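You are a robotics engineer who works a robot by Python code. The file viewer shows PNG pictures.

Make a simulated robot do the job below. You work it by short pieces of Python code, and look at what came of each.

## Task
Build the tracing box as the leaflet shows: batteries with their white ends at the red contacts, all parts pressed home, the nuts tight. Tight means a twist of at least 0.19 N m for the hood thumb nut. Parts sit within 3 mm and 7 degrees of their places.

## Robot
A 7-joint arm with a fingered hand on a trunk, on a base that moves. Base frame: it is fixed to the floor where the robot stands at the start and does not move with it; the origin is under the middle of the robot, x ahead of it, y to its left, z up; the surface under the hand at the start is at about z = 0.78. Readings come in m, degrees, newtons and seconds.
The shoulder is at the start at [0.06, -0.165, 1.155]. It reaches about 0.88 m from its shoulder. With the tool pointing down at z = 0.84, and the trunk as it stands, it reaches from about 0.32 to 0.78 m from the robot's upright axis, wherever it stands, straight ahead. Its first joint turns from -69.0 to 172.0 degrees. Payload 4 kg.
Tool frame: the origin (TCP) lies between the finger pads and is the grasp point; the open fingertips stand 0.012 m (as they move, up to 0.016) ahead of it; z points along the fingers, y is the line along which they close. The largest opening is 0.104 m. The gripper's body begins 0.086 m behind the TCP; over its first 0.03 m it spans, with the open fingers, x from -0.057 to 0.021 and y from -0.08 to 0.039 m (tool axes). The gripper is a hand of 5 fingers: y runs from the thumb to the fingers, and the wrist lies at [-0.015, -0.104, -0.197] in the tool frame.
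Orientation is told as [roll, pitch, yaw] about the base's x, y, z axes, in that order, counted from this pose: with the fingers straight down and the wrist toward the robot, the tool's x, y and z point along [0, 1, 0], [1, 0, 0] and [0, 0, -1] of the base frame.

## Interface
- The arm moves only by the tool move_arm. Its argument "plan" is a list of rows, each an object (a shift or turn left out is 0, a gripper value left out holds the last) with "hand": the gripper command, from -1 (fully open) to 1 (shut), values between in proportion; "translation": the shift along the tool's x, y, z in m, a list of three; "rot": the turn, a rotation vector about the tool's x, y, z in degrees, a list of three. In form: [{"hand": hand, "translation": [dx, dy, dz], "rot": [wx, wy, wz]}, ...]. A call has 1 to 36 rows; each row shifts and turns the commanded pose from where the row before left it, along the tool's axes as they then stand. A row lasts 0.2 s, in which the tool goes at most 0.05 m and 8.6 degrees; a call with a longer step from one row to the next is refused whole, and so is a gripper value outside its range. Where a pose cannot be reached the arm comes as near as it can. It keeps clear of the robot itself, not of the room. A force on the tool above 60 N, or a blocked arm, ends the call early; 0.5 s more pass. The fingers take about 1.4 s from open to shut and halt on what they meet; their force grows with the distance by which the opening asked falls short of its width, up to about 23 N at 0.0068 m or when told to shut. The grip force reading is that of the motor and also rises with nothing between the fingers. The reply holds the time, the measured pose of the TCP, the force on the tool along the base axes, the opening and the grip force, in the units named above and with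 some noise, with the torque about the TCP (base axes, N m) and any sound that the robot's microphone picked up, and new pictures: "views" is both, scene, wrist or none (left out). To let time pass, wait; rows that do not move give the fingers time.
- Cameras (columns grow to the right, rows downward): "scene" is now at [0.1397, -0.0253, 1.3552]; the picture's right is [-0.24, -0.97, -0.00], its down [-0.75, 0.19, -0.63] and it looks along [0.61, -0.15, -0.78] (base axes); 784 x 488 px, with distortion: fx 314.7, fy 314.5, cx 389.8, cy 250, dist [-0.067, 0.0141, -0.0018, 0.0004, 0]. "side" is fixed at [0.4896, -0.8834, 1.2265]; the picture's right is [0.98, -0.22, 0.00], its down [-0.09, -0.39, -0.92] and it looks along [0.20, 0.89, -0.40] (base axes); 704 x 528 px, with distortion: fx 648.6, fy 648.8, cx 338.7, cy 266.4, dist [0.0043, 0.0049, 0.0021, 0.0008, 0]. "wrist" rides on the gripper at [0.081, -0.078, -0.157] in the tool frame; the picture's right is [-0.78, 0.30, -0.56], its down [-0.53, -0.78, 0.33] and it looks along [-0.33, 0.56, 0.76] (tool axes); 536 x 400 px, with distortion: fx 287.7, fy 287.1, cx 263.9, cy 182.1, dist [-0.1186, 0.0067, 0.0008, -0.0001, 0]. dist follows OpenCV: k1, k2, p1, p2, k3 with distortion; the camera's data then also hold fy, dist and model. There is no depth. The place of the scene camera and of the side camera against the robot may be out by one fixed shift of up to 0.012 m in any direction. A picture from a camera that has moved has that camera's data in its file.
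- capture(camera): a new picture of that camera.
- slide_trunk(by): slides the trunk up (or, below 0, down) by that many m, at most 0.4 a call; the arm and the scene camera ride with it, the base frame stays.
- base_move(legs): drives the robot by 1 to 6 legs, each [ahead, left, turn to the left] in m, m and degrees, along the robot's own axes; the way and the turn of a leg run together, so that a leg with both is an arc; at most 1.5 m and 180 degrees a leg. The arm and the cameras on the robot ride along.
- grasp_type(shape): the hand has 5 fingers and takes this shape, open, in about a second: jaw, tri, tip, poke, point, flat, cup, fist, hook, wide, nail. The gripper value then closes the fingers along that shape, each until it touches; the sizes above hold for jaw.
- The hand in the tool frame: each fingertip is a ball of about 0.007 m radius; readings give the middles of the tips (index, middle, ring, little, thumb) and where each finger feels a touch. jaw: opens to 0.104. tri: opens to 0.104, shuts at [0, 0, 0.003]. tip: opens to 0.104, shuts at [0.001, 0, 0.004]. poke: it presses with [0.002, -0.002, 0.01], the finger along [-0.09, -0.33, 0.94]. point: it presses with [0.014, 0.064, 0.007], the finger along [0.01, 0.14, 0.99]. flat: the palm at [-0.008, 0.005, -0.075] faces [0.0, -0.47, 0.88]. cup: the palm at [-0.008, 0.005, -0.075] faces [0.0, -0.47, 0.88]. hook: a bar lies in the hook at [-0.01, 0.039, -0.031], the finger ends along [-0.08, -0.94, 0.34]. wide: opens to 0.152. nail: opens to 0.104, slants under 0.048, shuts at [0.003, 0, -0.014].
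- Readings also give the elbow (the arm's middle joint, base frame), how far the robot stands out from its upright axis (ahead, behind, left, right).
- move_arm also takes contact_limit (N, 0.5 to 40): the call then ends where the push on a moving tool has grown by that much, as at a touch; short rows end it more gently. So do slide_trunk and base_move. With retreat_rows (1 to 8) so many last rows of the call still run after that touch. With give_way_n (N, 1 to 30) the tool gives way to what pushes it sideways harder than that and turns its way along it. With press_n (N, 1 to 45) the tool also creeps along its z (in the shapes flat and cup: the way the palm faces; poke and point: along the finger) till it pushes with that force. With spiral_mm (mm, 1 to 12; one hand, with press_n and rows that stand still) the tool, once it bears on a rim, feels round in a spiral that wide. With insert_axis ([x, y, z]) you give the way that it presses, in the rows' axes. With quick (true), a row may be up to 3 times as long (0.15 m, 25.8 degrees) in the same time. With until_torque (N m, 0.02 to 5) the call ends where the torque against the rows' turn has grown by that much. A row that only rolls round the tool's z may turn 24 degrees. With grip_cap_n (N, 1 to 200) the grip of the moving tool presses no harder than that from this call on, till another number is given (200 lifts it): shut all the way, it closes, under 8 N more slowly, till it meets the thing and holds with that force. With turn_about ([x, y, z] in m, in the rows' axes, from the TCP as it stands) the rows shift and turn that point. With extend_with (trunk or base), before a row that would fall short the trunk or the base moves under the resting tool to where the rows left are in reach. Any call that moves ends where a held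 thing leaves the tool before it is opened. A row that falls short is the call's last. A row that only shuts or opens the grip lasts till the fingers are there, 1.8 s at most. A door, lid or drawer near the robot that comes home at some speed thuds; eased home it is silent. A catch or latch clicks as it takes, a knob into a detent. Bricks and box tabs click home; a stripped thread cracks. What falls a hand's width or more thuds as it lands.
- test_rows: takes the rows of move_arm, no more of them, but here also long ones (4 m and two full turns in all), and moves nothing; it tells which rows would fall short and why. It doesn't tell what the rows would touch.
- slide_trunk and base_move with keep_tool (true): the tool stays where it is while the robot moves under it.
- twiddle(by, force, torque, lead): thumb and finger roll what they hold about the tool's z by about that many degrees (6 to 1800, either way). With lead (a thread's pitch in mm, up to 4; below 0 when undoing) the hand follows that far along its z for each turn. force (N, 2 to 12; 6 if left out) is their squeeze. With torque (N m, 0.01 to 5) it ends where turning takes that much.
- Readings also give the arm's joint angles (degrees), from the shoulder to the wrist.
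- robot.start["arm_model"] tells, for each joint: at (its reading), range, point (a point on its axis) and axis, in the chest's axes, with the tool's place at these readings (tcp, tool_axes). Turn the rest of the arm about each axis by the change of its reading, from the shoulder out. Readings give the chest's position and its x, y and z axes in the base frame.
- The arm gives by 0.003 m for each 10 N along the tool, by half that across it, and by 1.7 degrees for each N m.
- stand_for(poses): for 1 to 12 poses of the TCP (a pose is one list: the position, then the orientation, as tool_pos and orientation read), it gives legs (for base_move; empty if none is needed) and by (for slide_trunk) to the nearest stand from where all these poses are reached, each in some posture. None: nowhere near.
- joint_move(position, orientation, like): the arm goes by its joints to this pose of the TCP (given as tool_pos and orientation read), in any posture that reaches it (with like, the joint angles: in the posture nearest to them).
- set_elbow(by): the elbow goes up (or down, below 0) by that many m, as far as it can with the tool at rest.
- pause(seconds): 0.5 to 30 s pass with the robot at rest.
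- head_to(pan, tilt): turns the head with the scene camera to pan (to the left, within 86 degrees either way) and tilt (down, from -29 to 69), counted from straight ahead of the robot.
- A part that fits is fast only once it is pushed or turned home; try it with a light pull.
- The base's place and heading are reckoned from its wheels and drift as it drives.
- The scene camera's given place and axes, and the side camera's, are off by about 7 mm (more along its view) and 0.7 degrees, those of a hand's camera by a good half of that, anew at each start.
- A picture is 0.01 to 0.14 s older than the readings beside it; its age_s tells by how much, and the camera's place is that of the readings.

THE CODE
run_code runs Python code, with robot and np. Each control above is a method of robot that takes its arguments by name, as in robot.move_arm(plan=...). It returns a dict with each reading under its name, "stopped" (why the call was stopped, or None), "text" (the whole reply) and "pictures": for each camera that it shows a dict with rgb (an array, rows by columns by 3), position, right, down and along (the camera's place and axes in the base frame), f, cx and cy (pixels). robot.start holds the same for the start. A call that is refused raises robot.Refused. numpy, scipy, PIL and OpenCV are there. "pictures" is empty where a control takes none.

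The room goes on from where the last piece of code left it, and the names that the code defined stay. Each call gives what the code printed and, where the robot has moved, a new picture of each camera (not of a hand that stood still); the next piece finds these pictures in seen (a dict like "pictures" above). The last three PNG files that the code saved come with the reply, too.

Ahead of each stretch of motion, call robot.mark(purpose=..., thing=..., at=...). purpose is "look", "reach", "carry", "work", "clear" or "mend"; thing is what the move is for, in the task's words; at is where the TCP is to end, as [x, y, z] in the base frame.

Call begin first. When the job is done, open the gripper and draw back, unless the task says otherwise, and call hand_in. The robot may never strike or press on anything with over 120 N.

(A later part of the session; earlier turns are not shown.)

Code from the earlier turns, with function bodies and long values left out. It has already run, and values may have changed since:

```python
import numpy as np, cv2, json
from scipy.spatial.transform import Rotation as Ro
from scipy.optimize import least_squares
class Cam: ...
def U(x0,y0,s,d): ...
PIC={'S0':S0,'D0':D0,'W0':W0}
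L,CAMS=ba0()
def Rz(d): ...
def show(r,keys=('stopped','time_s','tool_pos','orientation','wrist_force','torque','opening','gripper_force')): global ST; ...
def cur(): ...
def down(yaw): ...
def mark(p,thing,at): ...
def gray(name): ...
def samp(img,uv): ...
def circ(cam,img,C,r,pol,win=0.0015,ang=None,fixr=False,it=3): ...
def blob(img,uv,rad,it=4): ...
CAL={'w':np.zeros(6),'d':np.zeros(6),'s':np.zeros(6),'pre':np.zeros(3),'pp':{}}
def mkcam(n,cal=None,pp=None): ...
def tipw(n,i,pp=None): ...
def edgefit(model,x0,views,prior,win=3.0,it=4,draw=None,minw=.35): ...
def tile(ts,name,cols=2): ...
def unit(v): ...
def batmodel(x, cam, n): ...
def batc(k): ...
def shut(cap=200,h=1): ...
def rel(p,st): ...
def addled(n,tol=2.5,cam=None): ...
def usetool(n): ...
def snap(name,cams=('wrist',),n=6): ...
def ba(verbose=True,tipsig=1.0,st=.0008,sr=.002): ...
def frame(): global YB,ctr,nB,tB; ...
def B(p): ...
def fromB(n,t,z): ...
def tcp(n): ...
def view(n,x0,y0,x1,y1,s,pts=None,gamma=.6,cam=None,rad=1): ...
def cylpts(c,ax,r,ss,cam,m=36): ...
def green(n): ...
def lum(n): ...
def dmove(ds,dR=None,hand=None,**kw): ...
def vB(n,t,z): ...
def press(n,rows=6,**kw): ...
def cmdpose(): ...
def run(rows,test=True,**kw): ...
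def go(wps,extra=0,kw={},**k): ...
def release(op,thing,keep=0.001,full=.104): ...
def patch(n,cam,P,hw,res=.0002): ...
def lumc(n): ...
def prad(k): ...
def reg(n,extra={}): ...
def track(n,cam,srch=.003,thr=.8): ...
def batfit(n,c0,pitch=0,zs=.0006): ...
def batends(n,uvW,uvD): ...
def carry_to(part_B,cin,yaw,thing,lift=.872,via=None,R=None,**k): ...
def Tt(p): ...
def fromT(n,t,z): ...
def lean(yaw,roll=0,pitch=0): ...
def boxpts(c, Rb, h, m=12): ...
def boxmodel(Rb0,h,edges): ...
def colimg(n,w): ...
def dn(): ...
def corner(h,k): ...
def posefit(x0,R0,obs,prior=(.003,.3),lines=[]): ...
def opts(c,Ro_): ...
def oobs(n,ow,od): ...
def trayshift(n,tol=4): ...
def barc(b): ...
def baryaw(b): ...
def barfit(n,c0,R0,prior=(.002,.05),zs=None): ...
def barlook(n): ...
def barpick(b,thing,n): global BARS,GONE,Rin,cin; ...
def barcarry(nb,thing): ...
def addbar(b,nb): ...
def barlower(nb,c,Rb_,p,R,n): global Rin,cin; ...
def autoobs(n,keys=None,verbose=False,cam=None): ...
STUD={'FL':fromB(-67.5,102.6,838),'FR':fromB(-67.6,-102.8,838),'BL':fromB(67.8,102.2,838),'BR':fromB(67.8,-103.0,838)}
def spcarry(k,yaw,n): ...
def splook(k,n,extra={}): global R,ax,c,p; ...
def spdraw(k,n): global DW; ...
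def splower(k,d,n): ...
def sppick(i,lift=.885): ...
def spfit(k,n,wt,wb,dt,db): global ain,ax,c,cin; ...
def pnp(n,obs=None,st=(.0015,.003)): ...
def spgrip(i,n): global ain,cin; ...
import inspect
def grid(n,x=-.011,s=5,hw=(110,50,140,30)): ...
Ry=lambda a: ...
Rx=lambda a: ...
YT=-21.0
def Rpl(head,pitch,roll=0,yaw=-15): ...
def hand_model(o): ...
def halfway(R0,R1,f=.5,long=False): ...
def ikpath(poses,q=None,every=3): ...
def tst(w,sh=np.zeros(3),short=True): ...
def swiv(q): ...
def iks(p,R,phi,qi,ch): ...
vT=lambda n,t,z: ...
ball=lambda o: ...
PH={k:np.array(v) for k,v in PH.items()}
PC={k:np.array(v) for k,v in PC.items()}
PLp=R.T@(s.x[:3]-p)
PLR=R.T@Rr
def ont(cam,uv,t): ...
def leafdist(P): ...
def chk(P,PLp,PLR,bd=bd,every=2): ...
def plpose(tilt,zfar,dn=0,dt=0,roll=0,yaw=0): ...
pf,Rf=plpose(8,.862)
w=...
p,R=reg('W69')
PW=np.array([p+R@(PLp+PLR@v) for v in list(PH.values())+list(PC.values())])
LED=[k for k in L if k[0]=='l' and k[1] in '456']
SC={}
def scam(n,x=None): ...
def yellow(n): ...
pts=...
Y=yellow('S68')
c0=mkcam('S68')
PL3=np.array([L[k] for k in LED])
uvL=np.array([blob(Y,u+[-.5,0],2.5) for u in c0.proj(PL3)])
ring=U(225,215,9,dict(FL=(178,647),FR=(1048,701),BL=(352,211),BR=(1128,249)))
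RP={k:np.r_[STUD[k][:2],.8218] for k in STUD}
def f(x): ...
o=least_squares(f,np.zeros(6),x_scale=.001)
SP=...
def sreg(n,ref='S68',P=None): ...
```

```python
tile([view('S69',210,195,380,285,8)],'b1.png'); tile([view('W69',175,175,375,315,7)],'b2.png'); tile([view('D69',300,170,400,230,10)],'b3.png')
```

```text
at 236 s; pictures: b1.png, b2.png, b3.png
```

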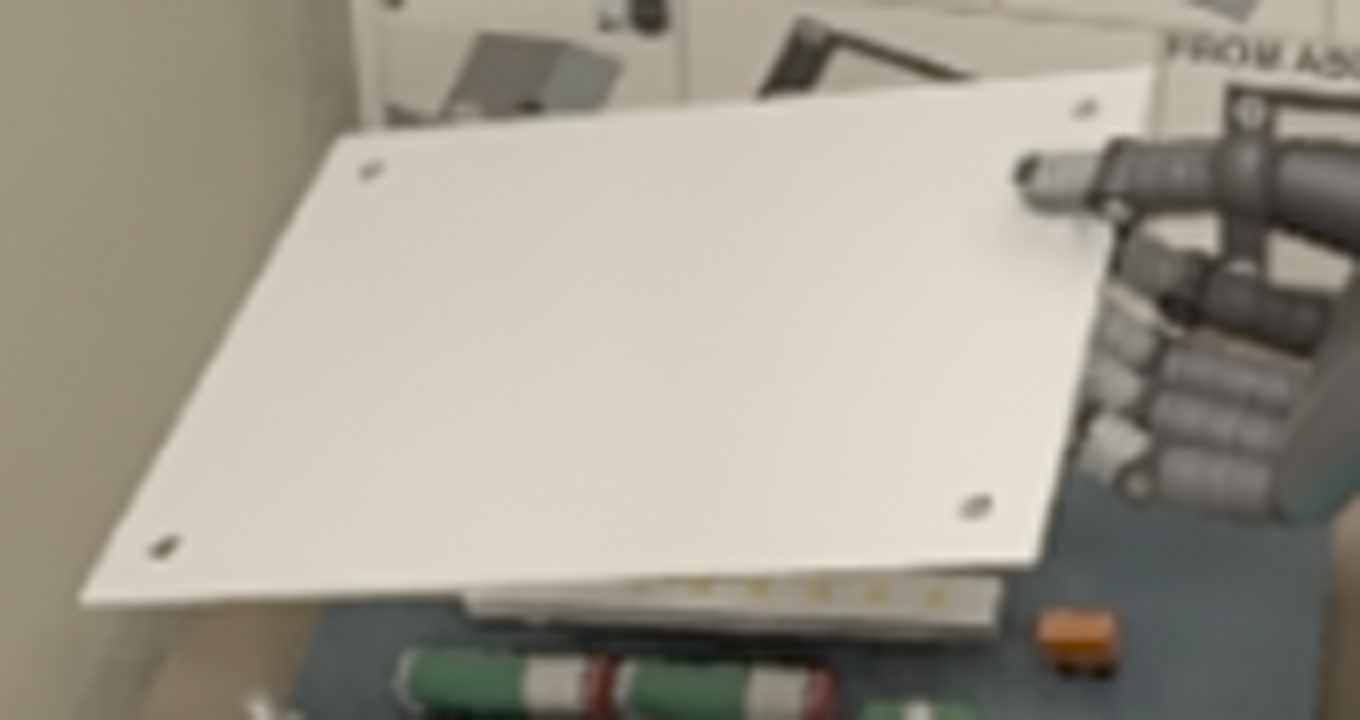

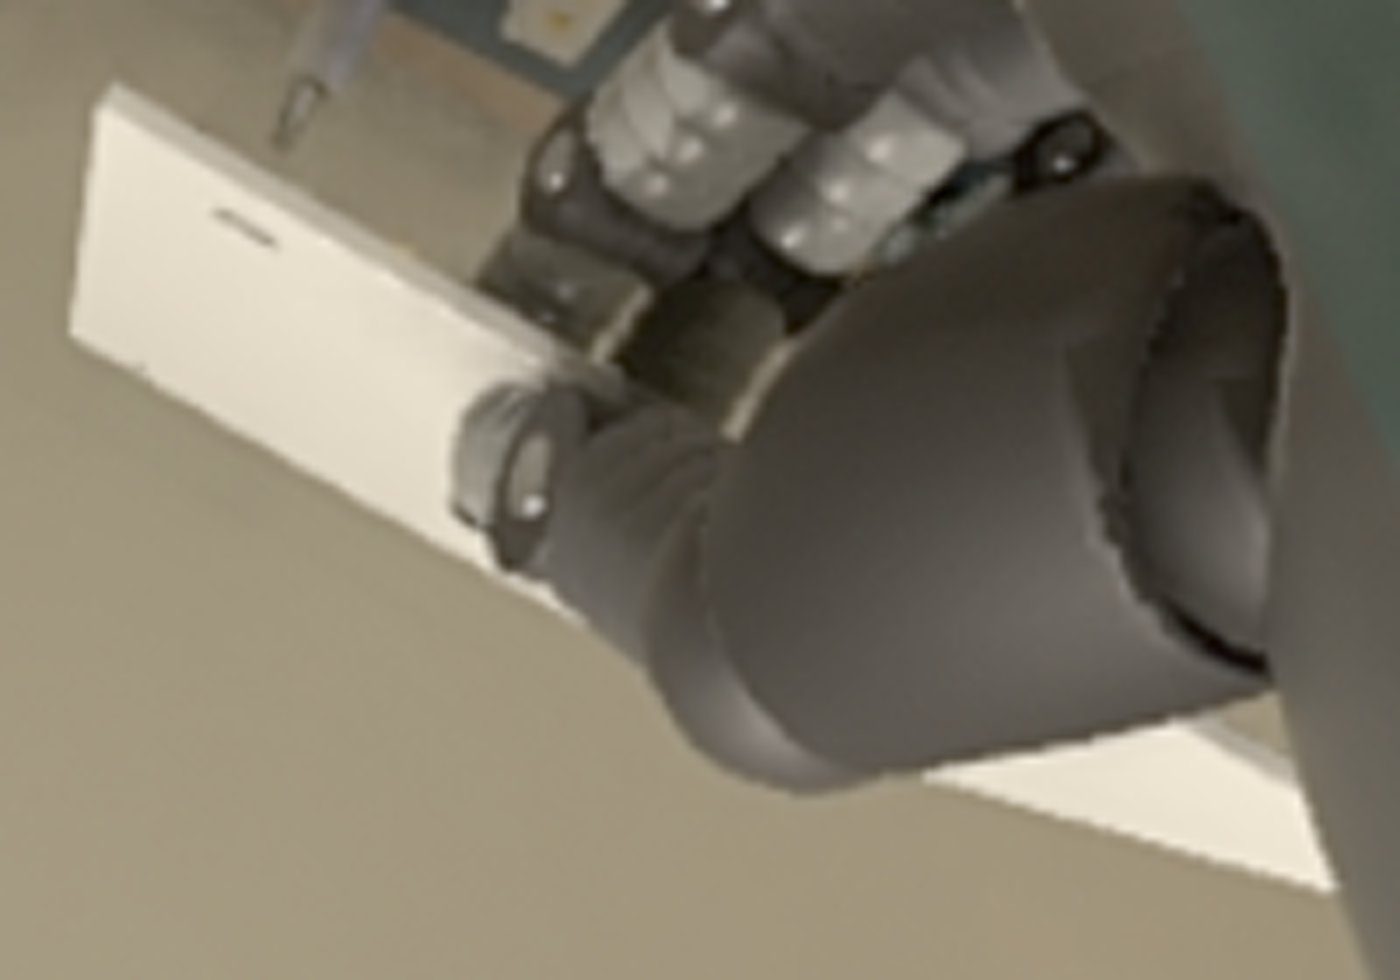

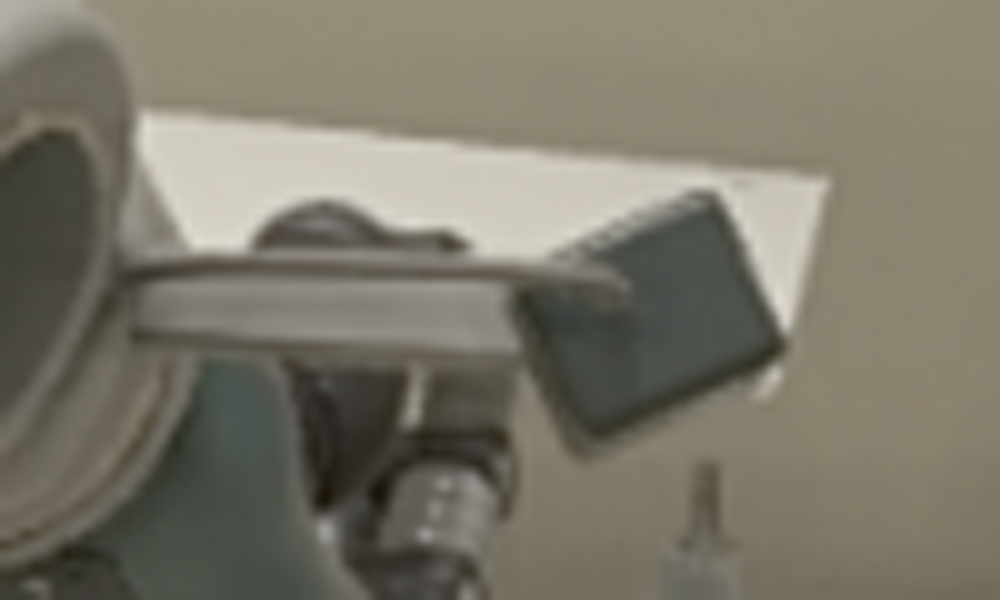

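```python
DIM=[.1185,.0846,.003]
def anycam(n): return scam(n) if n[0]=='S' else mkcam(n)
def plmodel(c0,R0,vis,dim=None):
    # vis[name]=list of (edge,from,to) in -1..1 ; edges: far,near,left,right
    def m(x,cam,n):
        a,b,h=(dim or DIM) if len(x)==6 else (x[6],x[7],x[8]); Rw=Ro.from_rotvec(x[3:6]).as_matrix()@R0; c=c0+x[:3]; cl=Rw.T@(cam.t-c); P=[];N=[];T=[]
        for e,u0,u1,*top in vis[n]:
            nv={'far':[1,0,0],'near':[-1,0,0],'left':[0,1,0],'right':[0,-1,0]}[e]; nv=np.array(nv,float); tv=np.array([0,1.,0]) if nv[0] else np.array([1.,0,0])
            off,ln=(a,b) if nv[0] else (b,a); z=-h if (cl@nv>off and not top) else 0
            for u in np.linspace(u0,u1,max(4,int((u1-u0)*(18 if nv[0] else 24)))):
                P.append(c+Rw@(nv*off+tv*ln*u+[0,0,z])); N.append(Rw@(nv if z==0 and not top else (nv*.3+[0,0,-1]))); T.append(Rw@tv)
        return np.array(P),np.array(N),np.array(T)
    return m
SC['S64']=SC['S68'].copy()
cflat=np.mean([L[k] for k in PH],0); Rfl=Rz(YT-0.15)
vis={'D64':[('far',-.9,.5),('near',-.9,.9),('left',-.7,.7),('right',-.9,-.4),('right',.0,.2)],'W61a':[('near',-.9,.85),('right',-.7,.7),('far',-.9,-.5)],'W65':[('near',-.95,-.6),('right',-.95,.2),('left',-.6,.0)]}
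x,e=edgefit(plmodel(cflat,Rfl,vis),[0]*6+DIM,[(n,anycam(n),gray(n),1) for n in vis],[.002,.002,.0005,.003,.003,.01,.002,.002,.001],draw='b1.png'); print((x*1e3).round(2),e)
print({k:(Rfl.T@(L[k]-cflat)*1e3).round(1).tolist() for k in PH})
```

```text
[  0.32   0.51  -0.71  -8.04   2.12  -0.4  119.11  85.11  -0.25] 0.11360392673639266
{'dFL': [-103.1, 67.8, 0.1], 'dFR': [-103.1, -68.0, 0.3], 'dBL': [103.0, 68.2, -0.3], 'dBR': [103.2, -68.0, -0.1]}
at 236 s; pictures: b1.png
```

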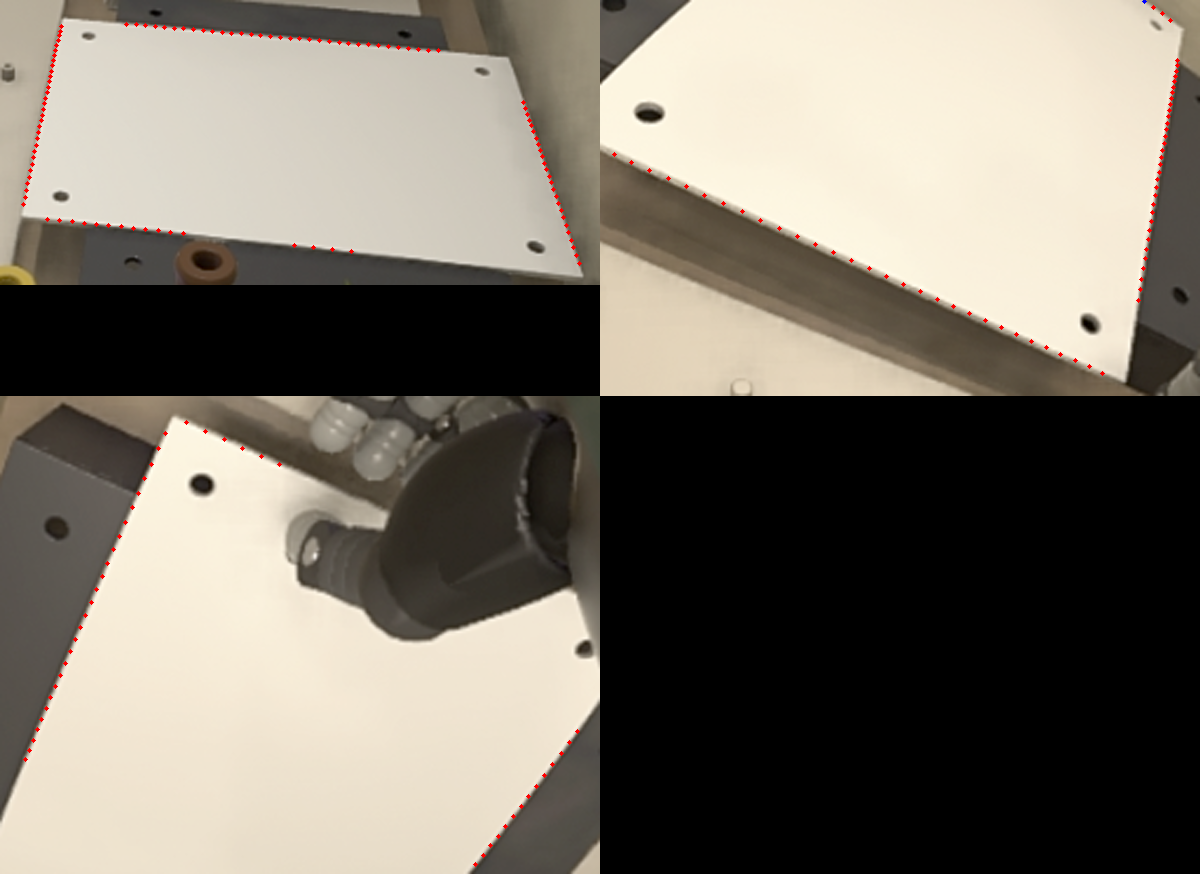

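```python
DIM=[.119,.085,.0022]
PH={k:np.array([np.sign(v[0])*.103,np.sign(v[1])*.068,0]) for k,v in PH.items()}; PC={k:np.array([np.sign(v[0])*.119,np.sign(v[1])*.085,0]) for k,v in PC.items()}
PA={**PH,**PC}; HS={'dBL':'FL','dBR':'BL','dFL':'FR','dFR':'BR'}
ob={'S69':U(210,195,8,dict(dBL=(164,547),dBR=(371,171),dFR=(1086,108),dFL=(976,506))),'W69':U(175,175,7,dict(cFR=(100,108),cBR=(69,333),dFR=(245,226))),'D69':U(300,170,10,dict(cBR=(832,178),dBR=(742,185)))}
c1=p+R@PLp; R1=R@PLR
def f(x):
    Rw=Ro.from_rotvec(x[3:]).as_matrix()@R1
    return np.concatenate([anycam(n).proj(c1+x[:3]+Rw@PA[k])[0]-uv for n in ob for k,uv in ob[n].items()])
o=least_squares(f,np.zeros(6),x_scale=.01); print(o.fun.round(1))
c1=c1+o.x[:3]; R1=Ro.from_rotvec(o.x[3:]).as_matrix()@R1
def plrep(c,Rw):
    e=Ro.from_matrix(Rz(YB+90).T@Rw).as_euler('ZYX',degrees=True); print('centre',B(c),'yaw,tilt,roll',e.round(2))
    for k,s_ in HS.items(): print('  ',s_,'hole(mid)-stud',(B(c+Rw@(PH[k]-[0,0,.001]))-B(STUD[s_])).round(2))
plrep(c1,R1)
VIS={'S':[('far',-.9,.9),('left',-.95,-.3),('left',.5,.95),('near',.65,.95),('right',.0,.45),('right',.75,.9)],'W':[('near',-.95,-.55,1),('right',-.9,.9),('far',-.9,.0)],'D':[('far',-.9,.3),('right',-.4,.9)]}
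def plfit(n,c,Rw,vis=VIS,win=2.0,extra=None):
    v={k+n:vis[k] for k in vis}
    x,e=edgefit(plmodel(c,Rw,v),[0]*6,[(k,anycam(k),gray(k),1) for k in v],[.003]*3+[.03]*3,draw='b1.png',win=win)
    c=c+x[:3]; Rw=Ro.from_rotvec(x[3:]).as_matrix()@Rw; print('edge res',round(e,2)); plrep(c,Rw); return c,Rw
c2,R2=plfit('69',c1,R1)
for n in ob: print(n,{k:(anycam(n).proj(c2+R2@PA[k])[0]-uv).round(2).tolist() for k,uv in ob[n].items()})
```

```text
[-0.4 -0.3  0.2  0.1  0.2  1.2 -0.2  0.7 -1.2 -0.8 -0.4 -0.3  0.7  1.   0.1  0.4 -0.9 -0.2]
centre [  1.64   0.57 912.8 ] yaw,tilt,roll [-1.27  9.87  4.04]
   FL hole(mid)-stud [ 3.52  1.57 60.88]
   BL hole(mid)-stud [ 3.81 -2.68 51.44]
   FR hole(mid)-stud [-0.88  4.07 96.2 ]
   BR hole(mid)-stud [-0.69 -0.38 86.76]
edge res 0.21
centre [  1.23  -0.16 913.59] yaw,tilt,roll [-1.16  9.92  4.76]
   FL hole(mid)-stud [ 2.97  0.86 62.43]
   BL hole(mid)-stud [ 3.13 -3.44 51.31]
   FR hole(mid)-stud [-1.05  3.38 97.91]
   BR hole(mid)-stud [-0.99 -1.12 86.79]
S69 {'dBL': [-0.45, -0.53], 'dBR': [0.41, 0.36], 'dFR': [0.53, 1.33], 'dFL': [0.07, 0.19]}
W69 {'cFR': [-0.51, -1.25], 'cBR': [0.2, -0.41], 'dFR': [1.27, 0.88]}
D69 {'cBR': [-0.32, 0.67], 'dBR': [-1.31, -0.05]}
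at 236 s; pictures: b1.png
```

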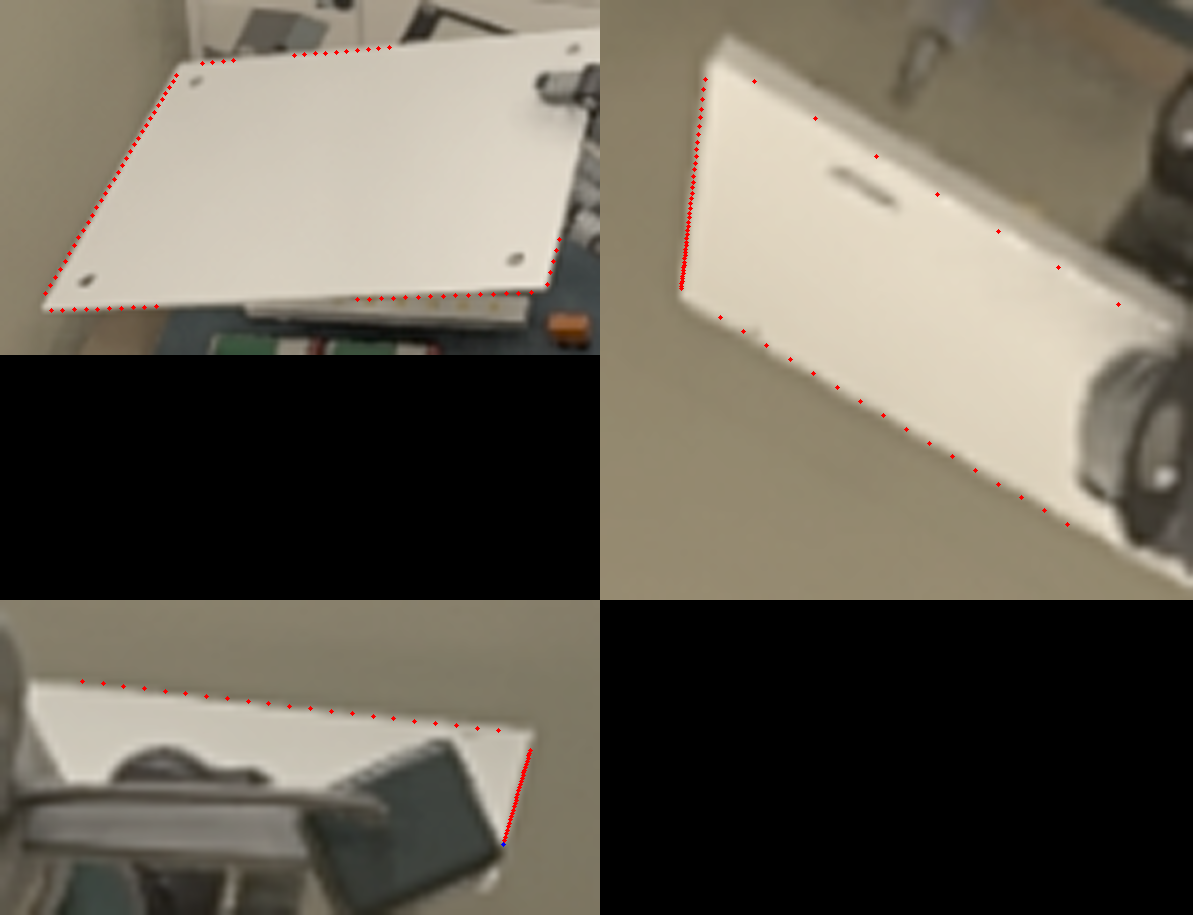

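```python
def plgoal(c,Rw,tilt,zfar,dn=0,dt=0,roll=0,yaw=0):
    """commanded tool pose that brings the measured plate (c,Rw) to the goal; zfar = top face height at the far holes"""
    pc,Rc,_=cmdpose(); Rg_=Rz(YB+90+yaw)@Ry(tilt)@Rx(roll); far=(STUD['FL']+STUD['BL'])/2+vB(dn,dt,0); far[2]=zfar
    cg=far-Rg_@np.array([.1028,0,-.001])-[0,0,.001]; Q=Rg_@Rw.T; return cg+Q@(pc-c),Q@Rc,cg,Rg_
cm=(c1+c2)/2; Rm=halfway(R1,R2)
pgl,Rgl,cg,Rg_=plgoal(cm,Rm,5.5,.8475); print(B(pgl),np.degrees(np.arcsin(-Rgl[2,2])))
for k,(v,r_) in hand_model(.003).items():
    q=pgl+Rgl@v; print(k,B(q).round(0),round((q[2]-r_)*1e3),end=' | ')
print()
go([(pgl+[0,0,.02],Rgl),(pgl,Rgl)],v=.012,w=2,acc=.004,extra=3)
snap('70',('wrist','side','scene')); p,R=reg('W70'); sreg('S70')
PW=np.array([cg+Rg_@v for v in PA.values()]+list(STUD.values()))
tile([view('S70',215,210,385,310,8,pts=PW,cam=scam('S70'))],'b1.png'); tile([view('W70',175,150,375,315,6,pts=PW)],'b2.png'); tile([view('D70',260,185,400,290,9,pts=PW)],'b3.png')
```

```text
[ 32.84 -99.19 865.7 ] -11.324076869316675
i [ 40. -95. 858.] 851 | iD [  40. -100.  842.] 835 | iP [  36. -123.  821.] 812 | iM [  26. -172.  820.] 809 | m [ 24. -92. 858.] 851 | mD [ 23. -96. 841.] 834 | mP [  20. -120.  820.] 811 | mM [  10. -168.  819.] 808 | r [  7. -92. 855.] 848 | rD [  7. -99. 840.] 832 | rP [   3. -119.  823.] 814 | rM [  -6. -166.  822.] 811 | l [ -10. -101.  850.] 843 | lD [ -11. -111.  837.] 830 | lP [ -13. -121.  829.] 820 | lM [ -22. -164.  829.] 818 | t [ 33. -98. 876.] 869 | tD [  27. -121.  882.] 874 | cam [  75. -281.  916.] 886 | wr [ -29. -304.  928.] 878 | 
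stopped=None | time_s=238.7 | tool_pos=[0.6805, 0.0001, 0.8657] | orientation=[164.6, 78.1, 45.6] | wrist_force=[0.0, 0.1, -1.5] | torque=[-0.13, 0.02, -0.01] | opening=0.0043 | gripper_force=23.1
    mean force : [-0.2, 0.14, -1.29]
    touch : [[0.0072, 0.0026, 0.005], [-0.0074, 0.003, 0.0062], [-0.0268, 0.0022, 0.0037], None, [0.0019, -0.0023, 0.0003]]
    joints allow a turn about the tool's z of : [280.0, 0.0]
    B [  31.95 -100.95  865.7 ] q [44.7, 51.3, -72.3, 98.3, -75.3, 16.4, -52.9] elbow [0.3348, -0.3835, 1.019]
W70 used [] +led 0 bad [] res 0.0 pp [0. 0. 0. 0. 0. 0.] tcpB [  31.95 -100.95  865.7 ] [164.6  78.1  45.6]
S70 patches 4 shift [ 0.05 -0.04] sd [0.13 0.24]
at 239 s; pictures: scene, wrist, side, b1.png, b2.png, b3.png
```

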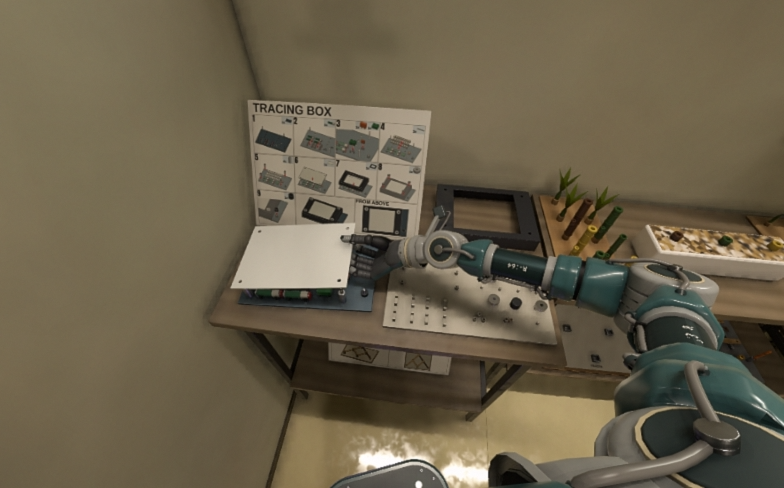

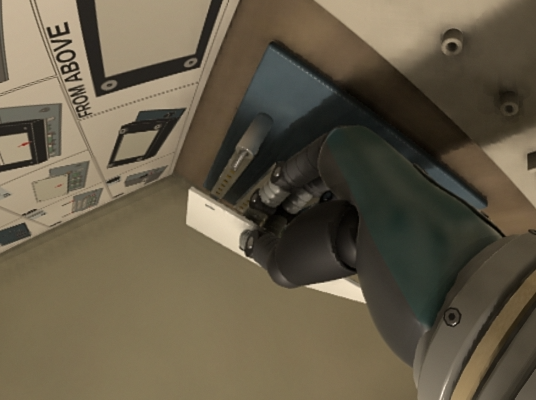

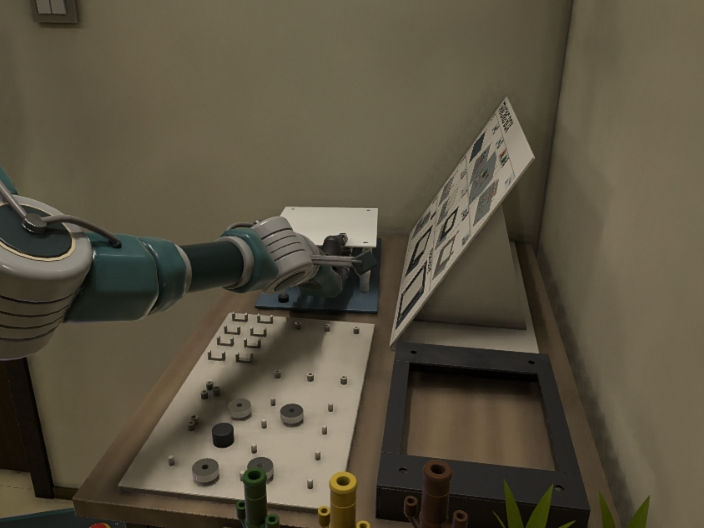

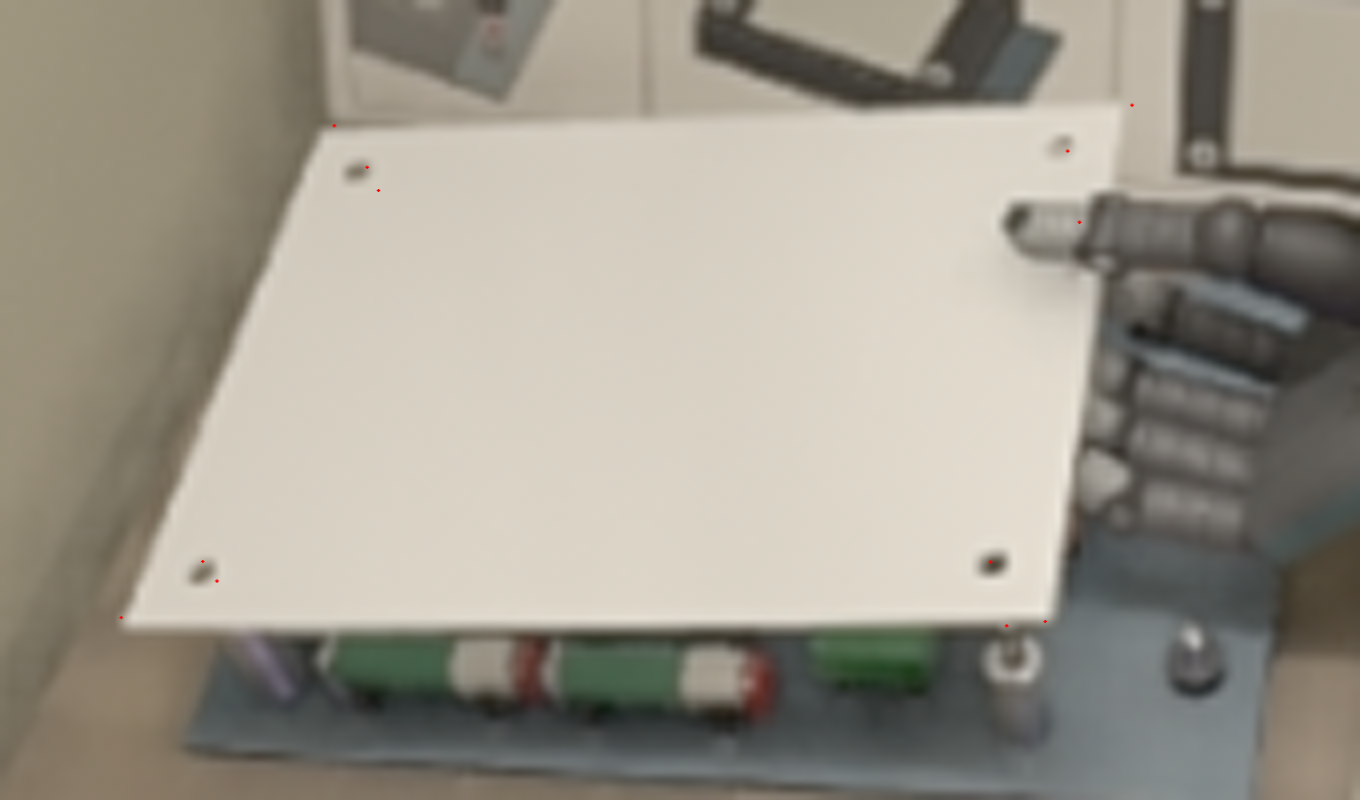

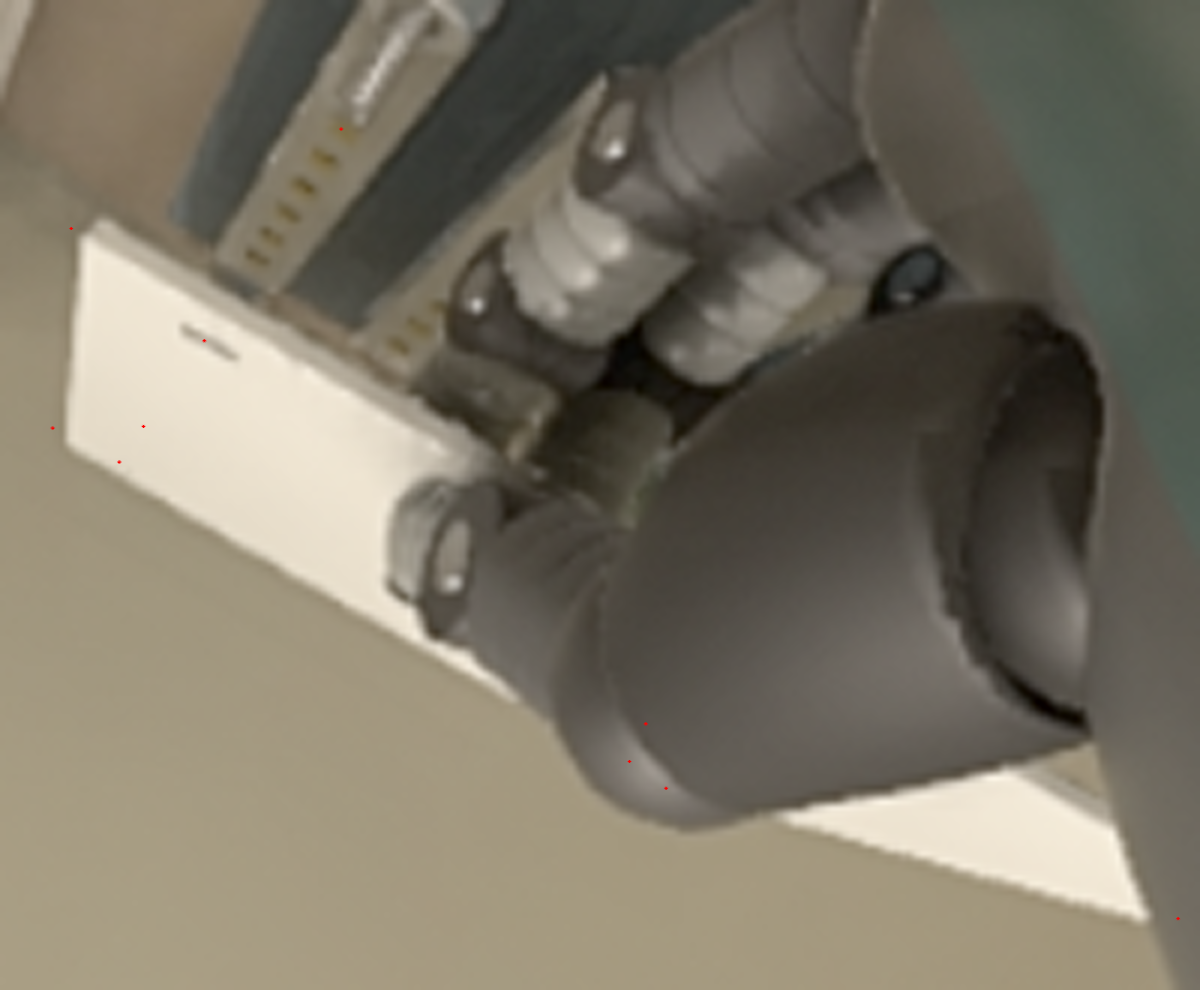

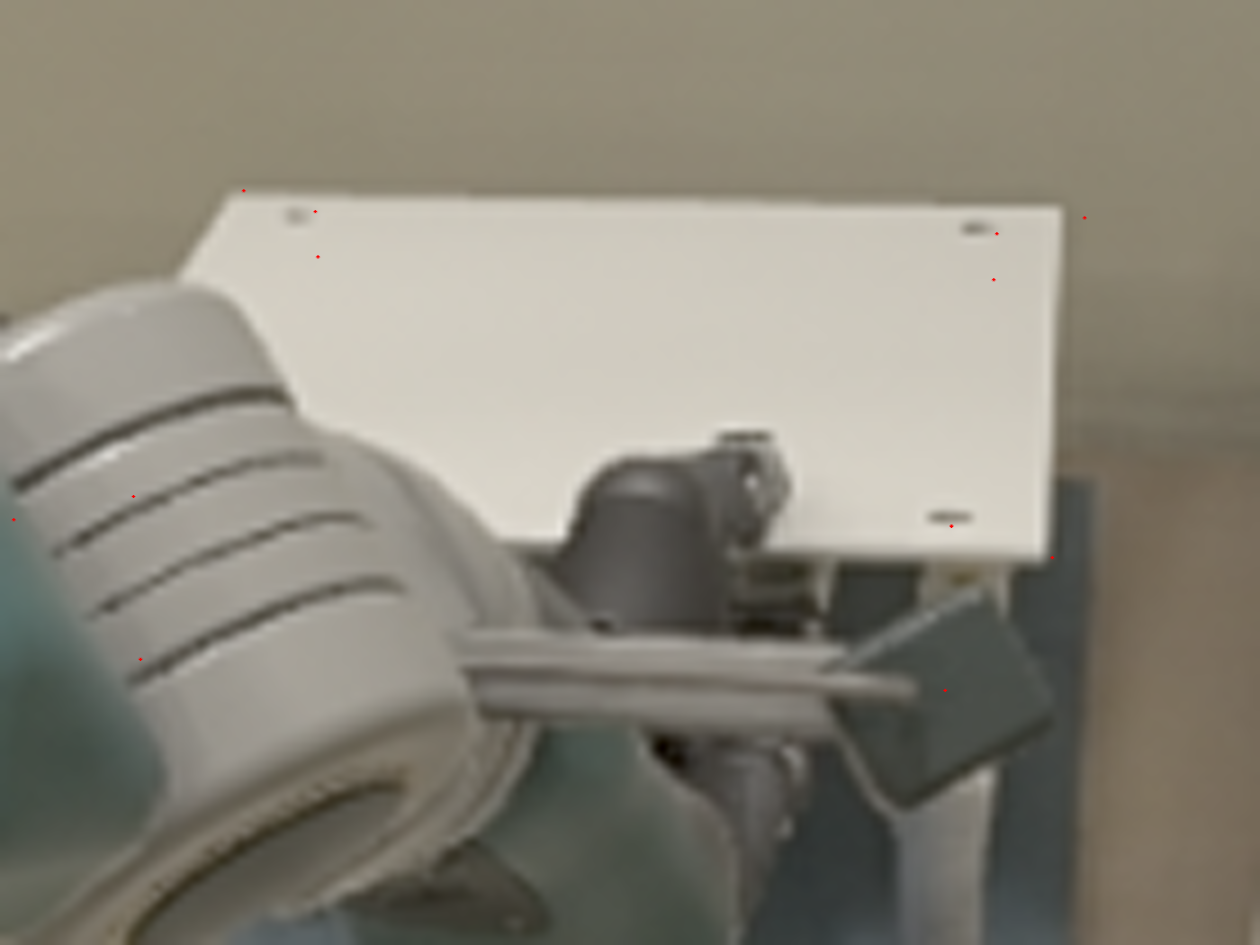

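```python
def plfit2(n,c,Rw,vis,holes={'S':['dBL','dBR','dFL'],'D':['dBL','dBR','dFR']},win=3.0):
    c,Rw=plfit(n,c,Rw,vis,win)
    for k in holes:
        cam=anycam(k+n); G=-gray(k+n)
        print(k,{h:(blob(G,cam.proj(c+Rw@PH[h])[0],3.)-cam.proj(c+Rw@(PH[h]-[0,0,.001*(k=='S')]))[0]).round(2).tolist() for h in holes[k]})
    return c,Rw
VIS2={'S':[('far',-.9,.9),('left',-.95,.95),('near',.55,.95),('right',-.6,.0),('right',.5,.9)],'D':[('far',-.95,.95),('right',-.9,.9),('left',.6,.95)]}
c3,R3=plfit2('70',cg+vB(-2,0,0),Rz(.7)@Rg_,VIS2)
pc,Rc,_=cmdpose(); p,R=cur(); print('cmd-meas',B(pc)-B(p),np.degrees(Ro.from_matrix(Rc@R.T).as_rotvec()))
# check of the side camera on the bare studs in the earlier picture
tile([view('D68',280,205,385,240,14,pts=np.array(list(STUD.values())+list(RP.values())))],'b2.png')
```

```text
edge res 0.18
centre [ -2.38   0.17 859.9 ] yaw,tilt,roll [ 0.77  6.27 -0.15]
   FL hole(mid)-stud [-4.24 -1.11  9.46]
   BL hole(mid)-stud [-3.56  1.17  9.83]
   FR hole(mid)-stud [-1.39 -0.45 31.98]
   BR hole(mid)-stud [-0.8   1.62 32.34]
S {'dBL': [0.11, -0.12], 'dBR': [-0.34, -0.51], 'dFL': [0.23, 0.67]}
D {'dBL': [0.26, -2.92], 'dBR': [-0.15, -3.81], 'dFR': [0.45, 1.98]}
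cmd-meas [ 0.95  1.81 -0.01] [-0.0615  0.2049  0.1319]
at 239 s; pictures: scene, wrist, side, b1.png, b2.png
```

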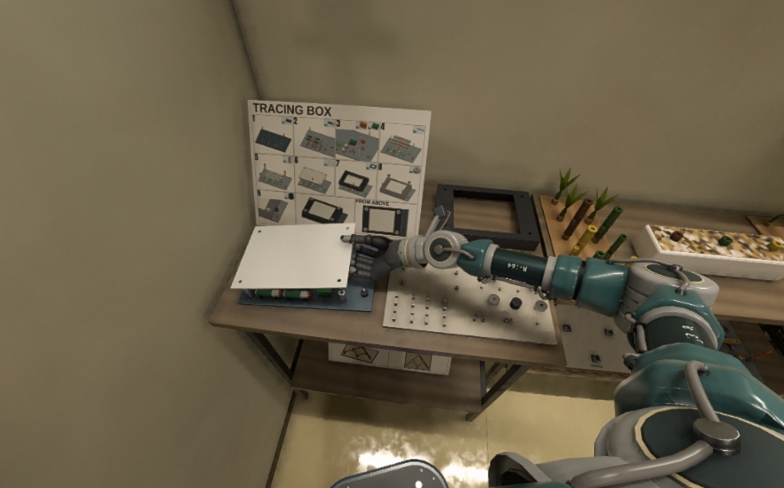

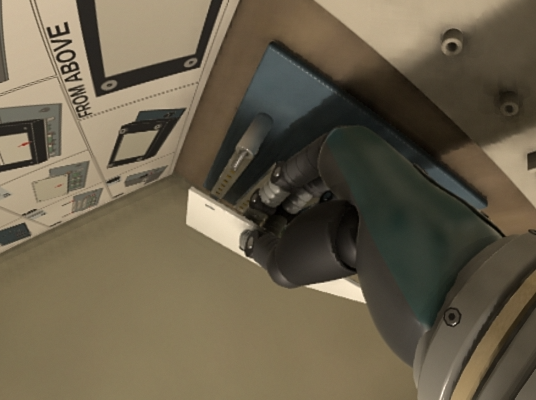

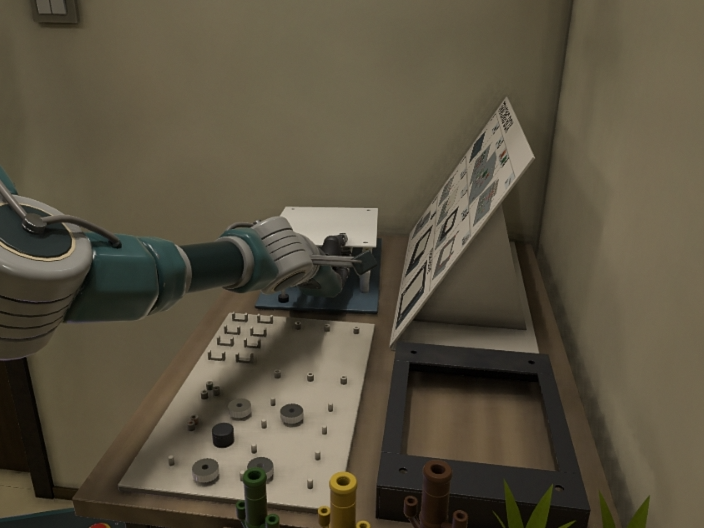

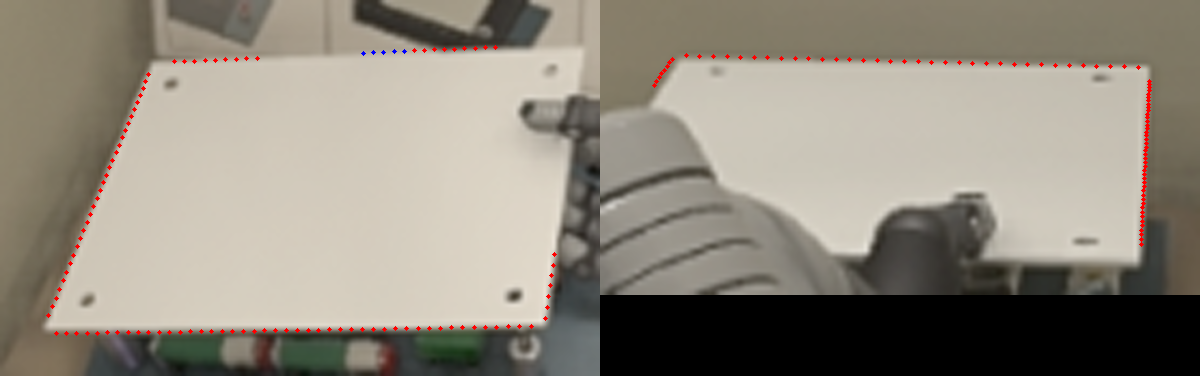

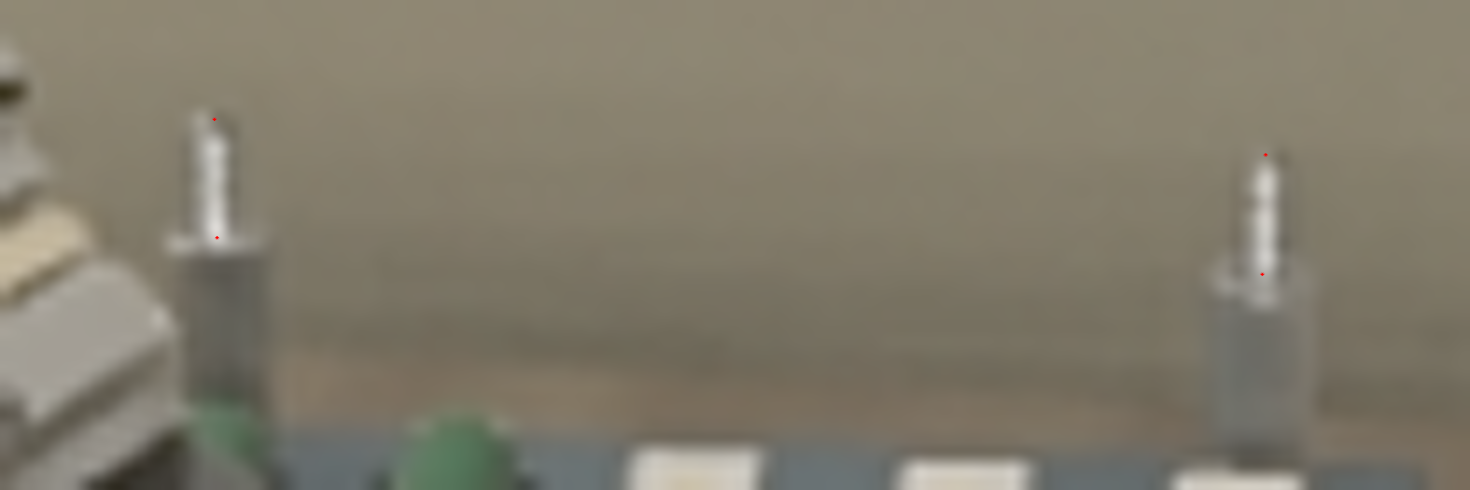

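```python
pgl,Rgl,cg,Rg_=plgoal(c3,R3,5.6,.8425); print(B(pgl))
go([(pgl,Rgl)],v=.004,w=1,acc=.003,extra=2)
snap('71',('wrist','side','scene')); sreg('S71')
VIS2={'S':[('far',-.9,.9),('left',-.95,.95),('near',.55,.95),('right',-.6,-.2),('right',.5,.9)],'D':[('far',-.95,.95),('right',-.9,.9),('left',.6,.95)]}
c3,R3=plfit2('71',cg,Rg_,VIS2,holes={'S':['dBL','dBR','dFL']})
PW=np.array([c3+R3@v for v in PA.values()]+list(STUD.values()))
tile([view('S71',215,210,385,310,8,pts=PW,cam=scam('S71'))],'b2.png'); tile([view('D71',260,185,400,290,9,pts=PW)],'b3.png')
```

```text
[ 34.07 -99.66 857.05]
stopped=None | time_s=240.0 | tool_pos=[0.682, 0.0009, 0.8574] | orientation=[166.2, 77.5, 46.5] | wrist_force=[-0.4, -1.2, -1.2] | torque=[-0.14, 0.01, 0.01] | opening=0.0043 | gripper_force=22.7
    mean force : [-0.11, 0.27, -1.49]
    touch : [[0.0066, 0.0036, 0.0045], [-0.0074, 0.0035, 0.0062], [-0.0266, 0.0023, 0.0032], None, [0.0023, -0.0017, -0.0002]]
    joints allow a turn about the tool's z of : [290.0, 0.0]
    B [ 33.14 -99.74 857.4 ] q [42.4, 50.4, -70.6, 97.0, -73.3, 16.2, -56.2] elbow [0.3304, -0.3818, 1.0101]
S71 patches 3 shift [-0.   -0.24] sd [0.09 0.23]
edge res 0.16
centre [  0.19   0.01 852.67] yaw,tilt,roll [ 0.36  5.8  -0.22]
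   FL hole(mid)-stud [-0.94 -0.67  3.  ]
   BL hole(mid)-stud [-0.25  0.63  3.51]
   FR hole(mid)-stud [ 0.43 -0.21 23.83]
   BR hole(mid)-stud [ 1.03  0.89 24.34]
S {'dBL': [-0.04, -0.15], 'dBR': [-0.18, -0.45], 'dFL': [0.22, 0.83]}
at 240 s; pictures: scene, wrist, side, b1.png, b2.png, b3.png
```

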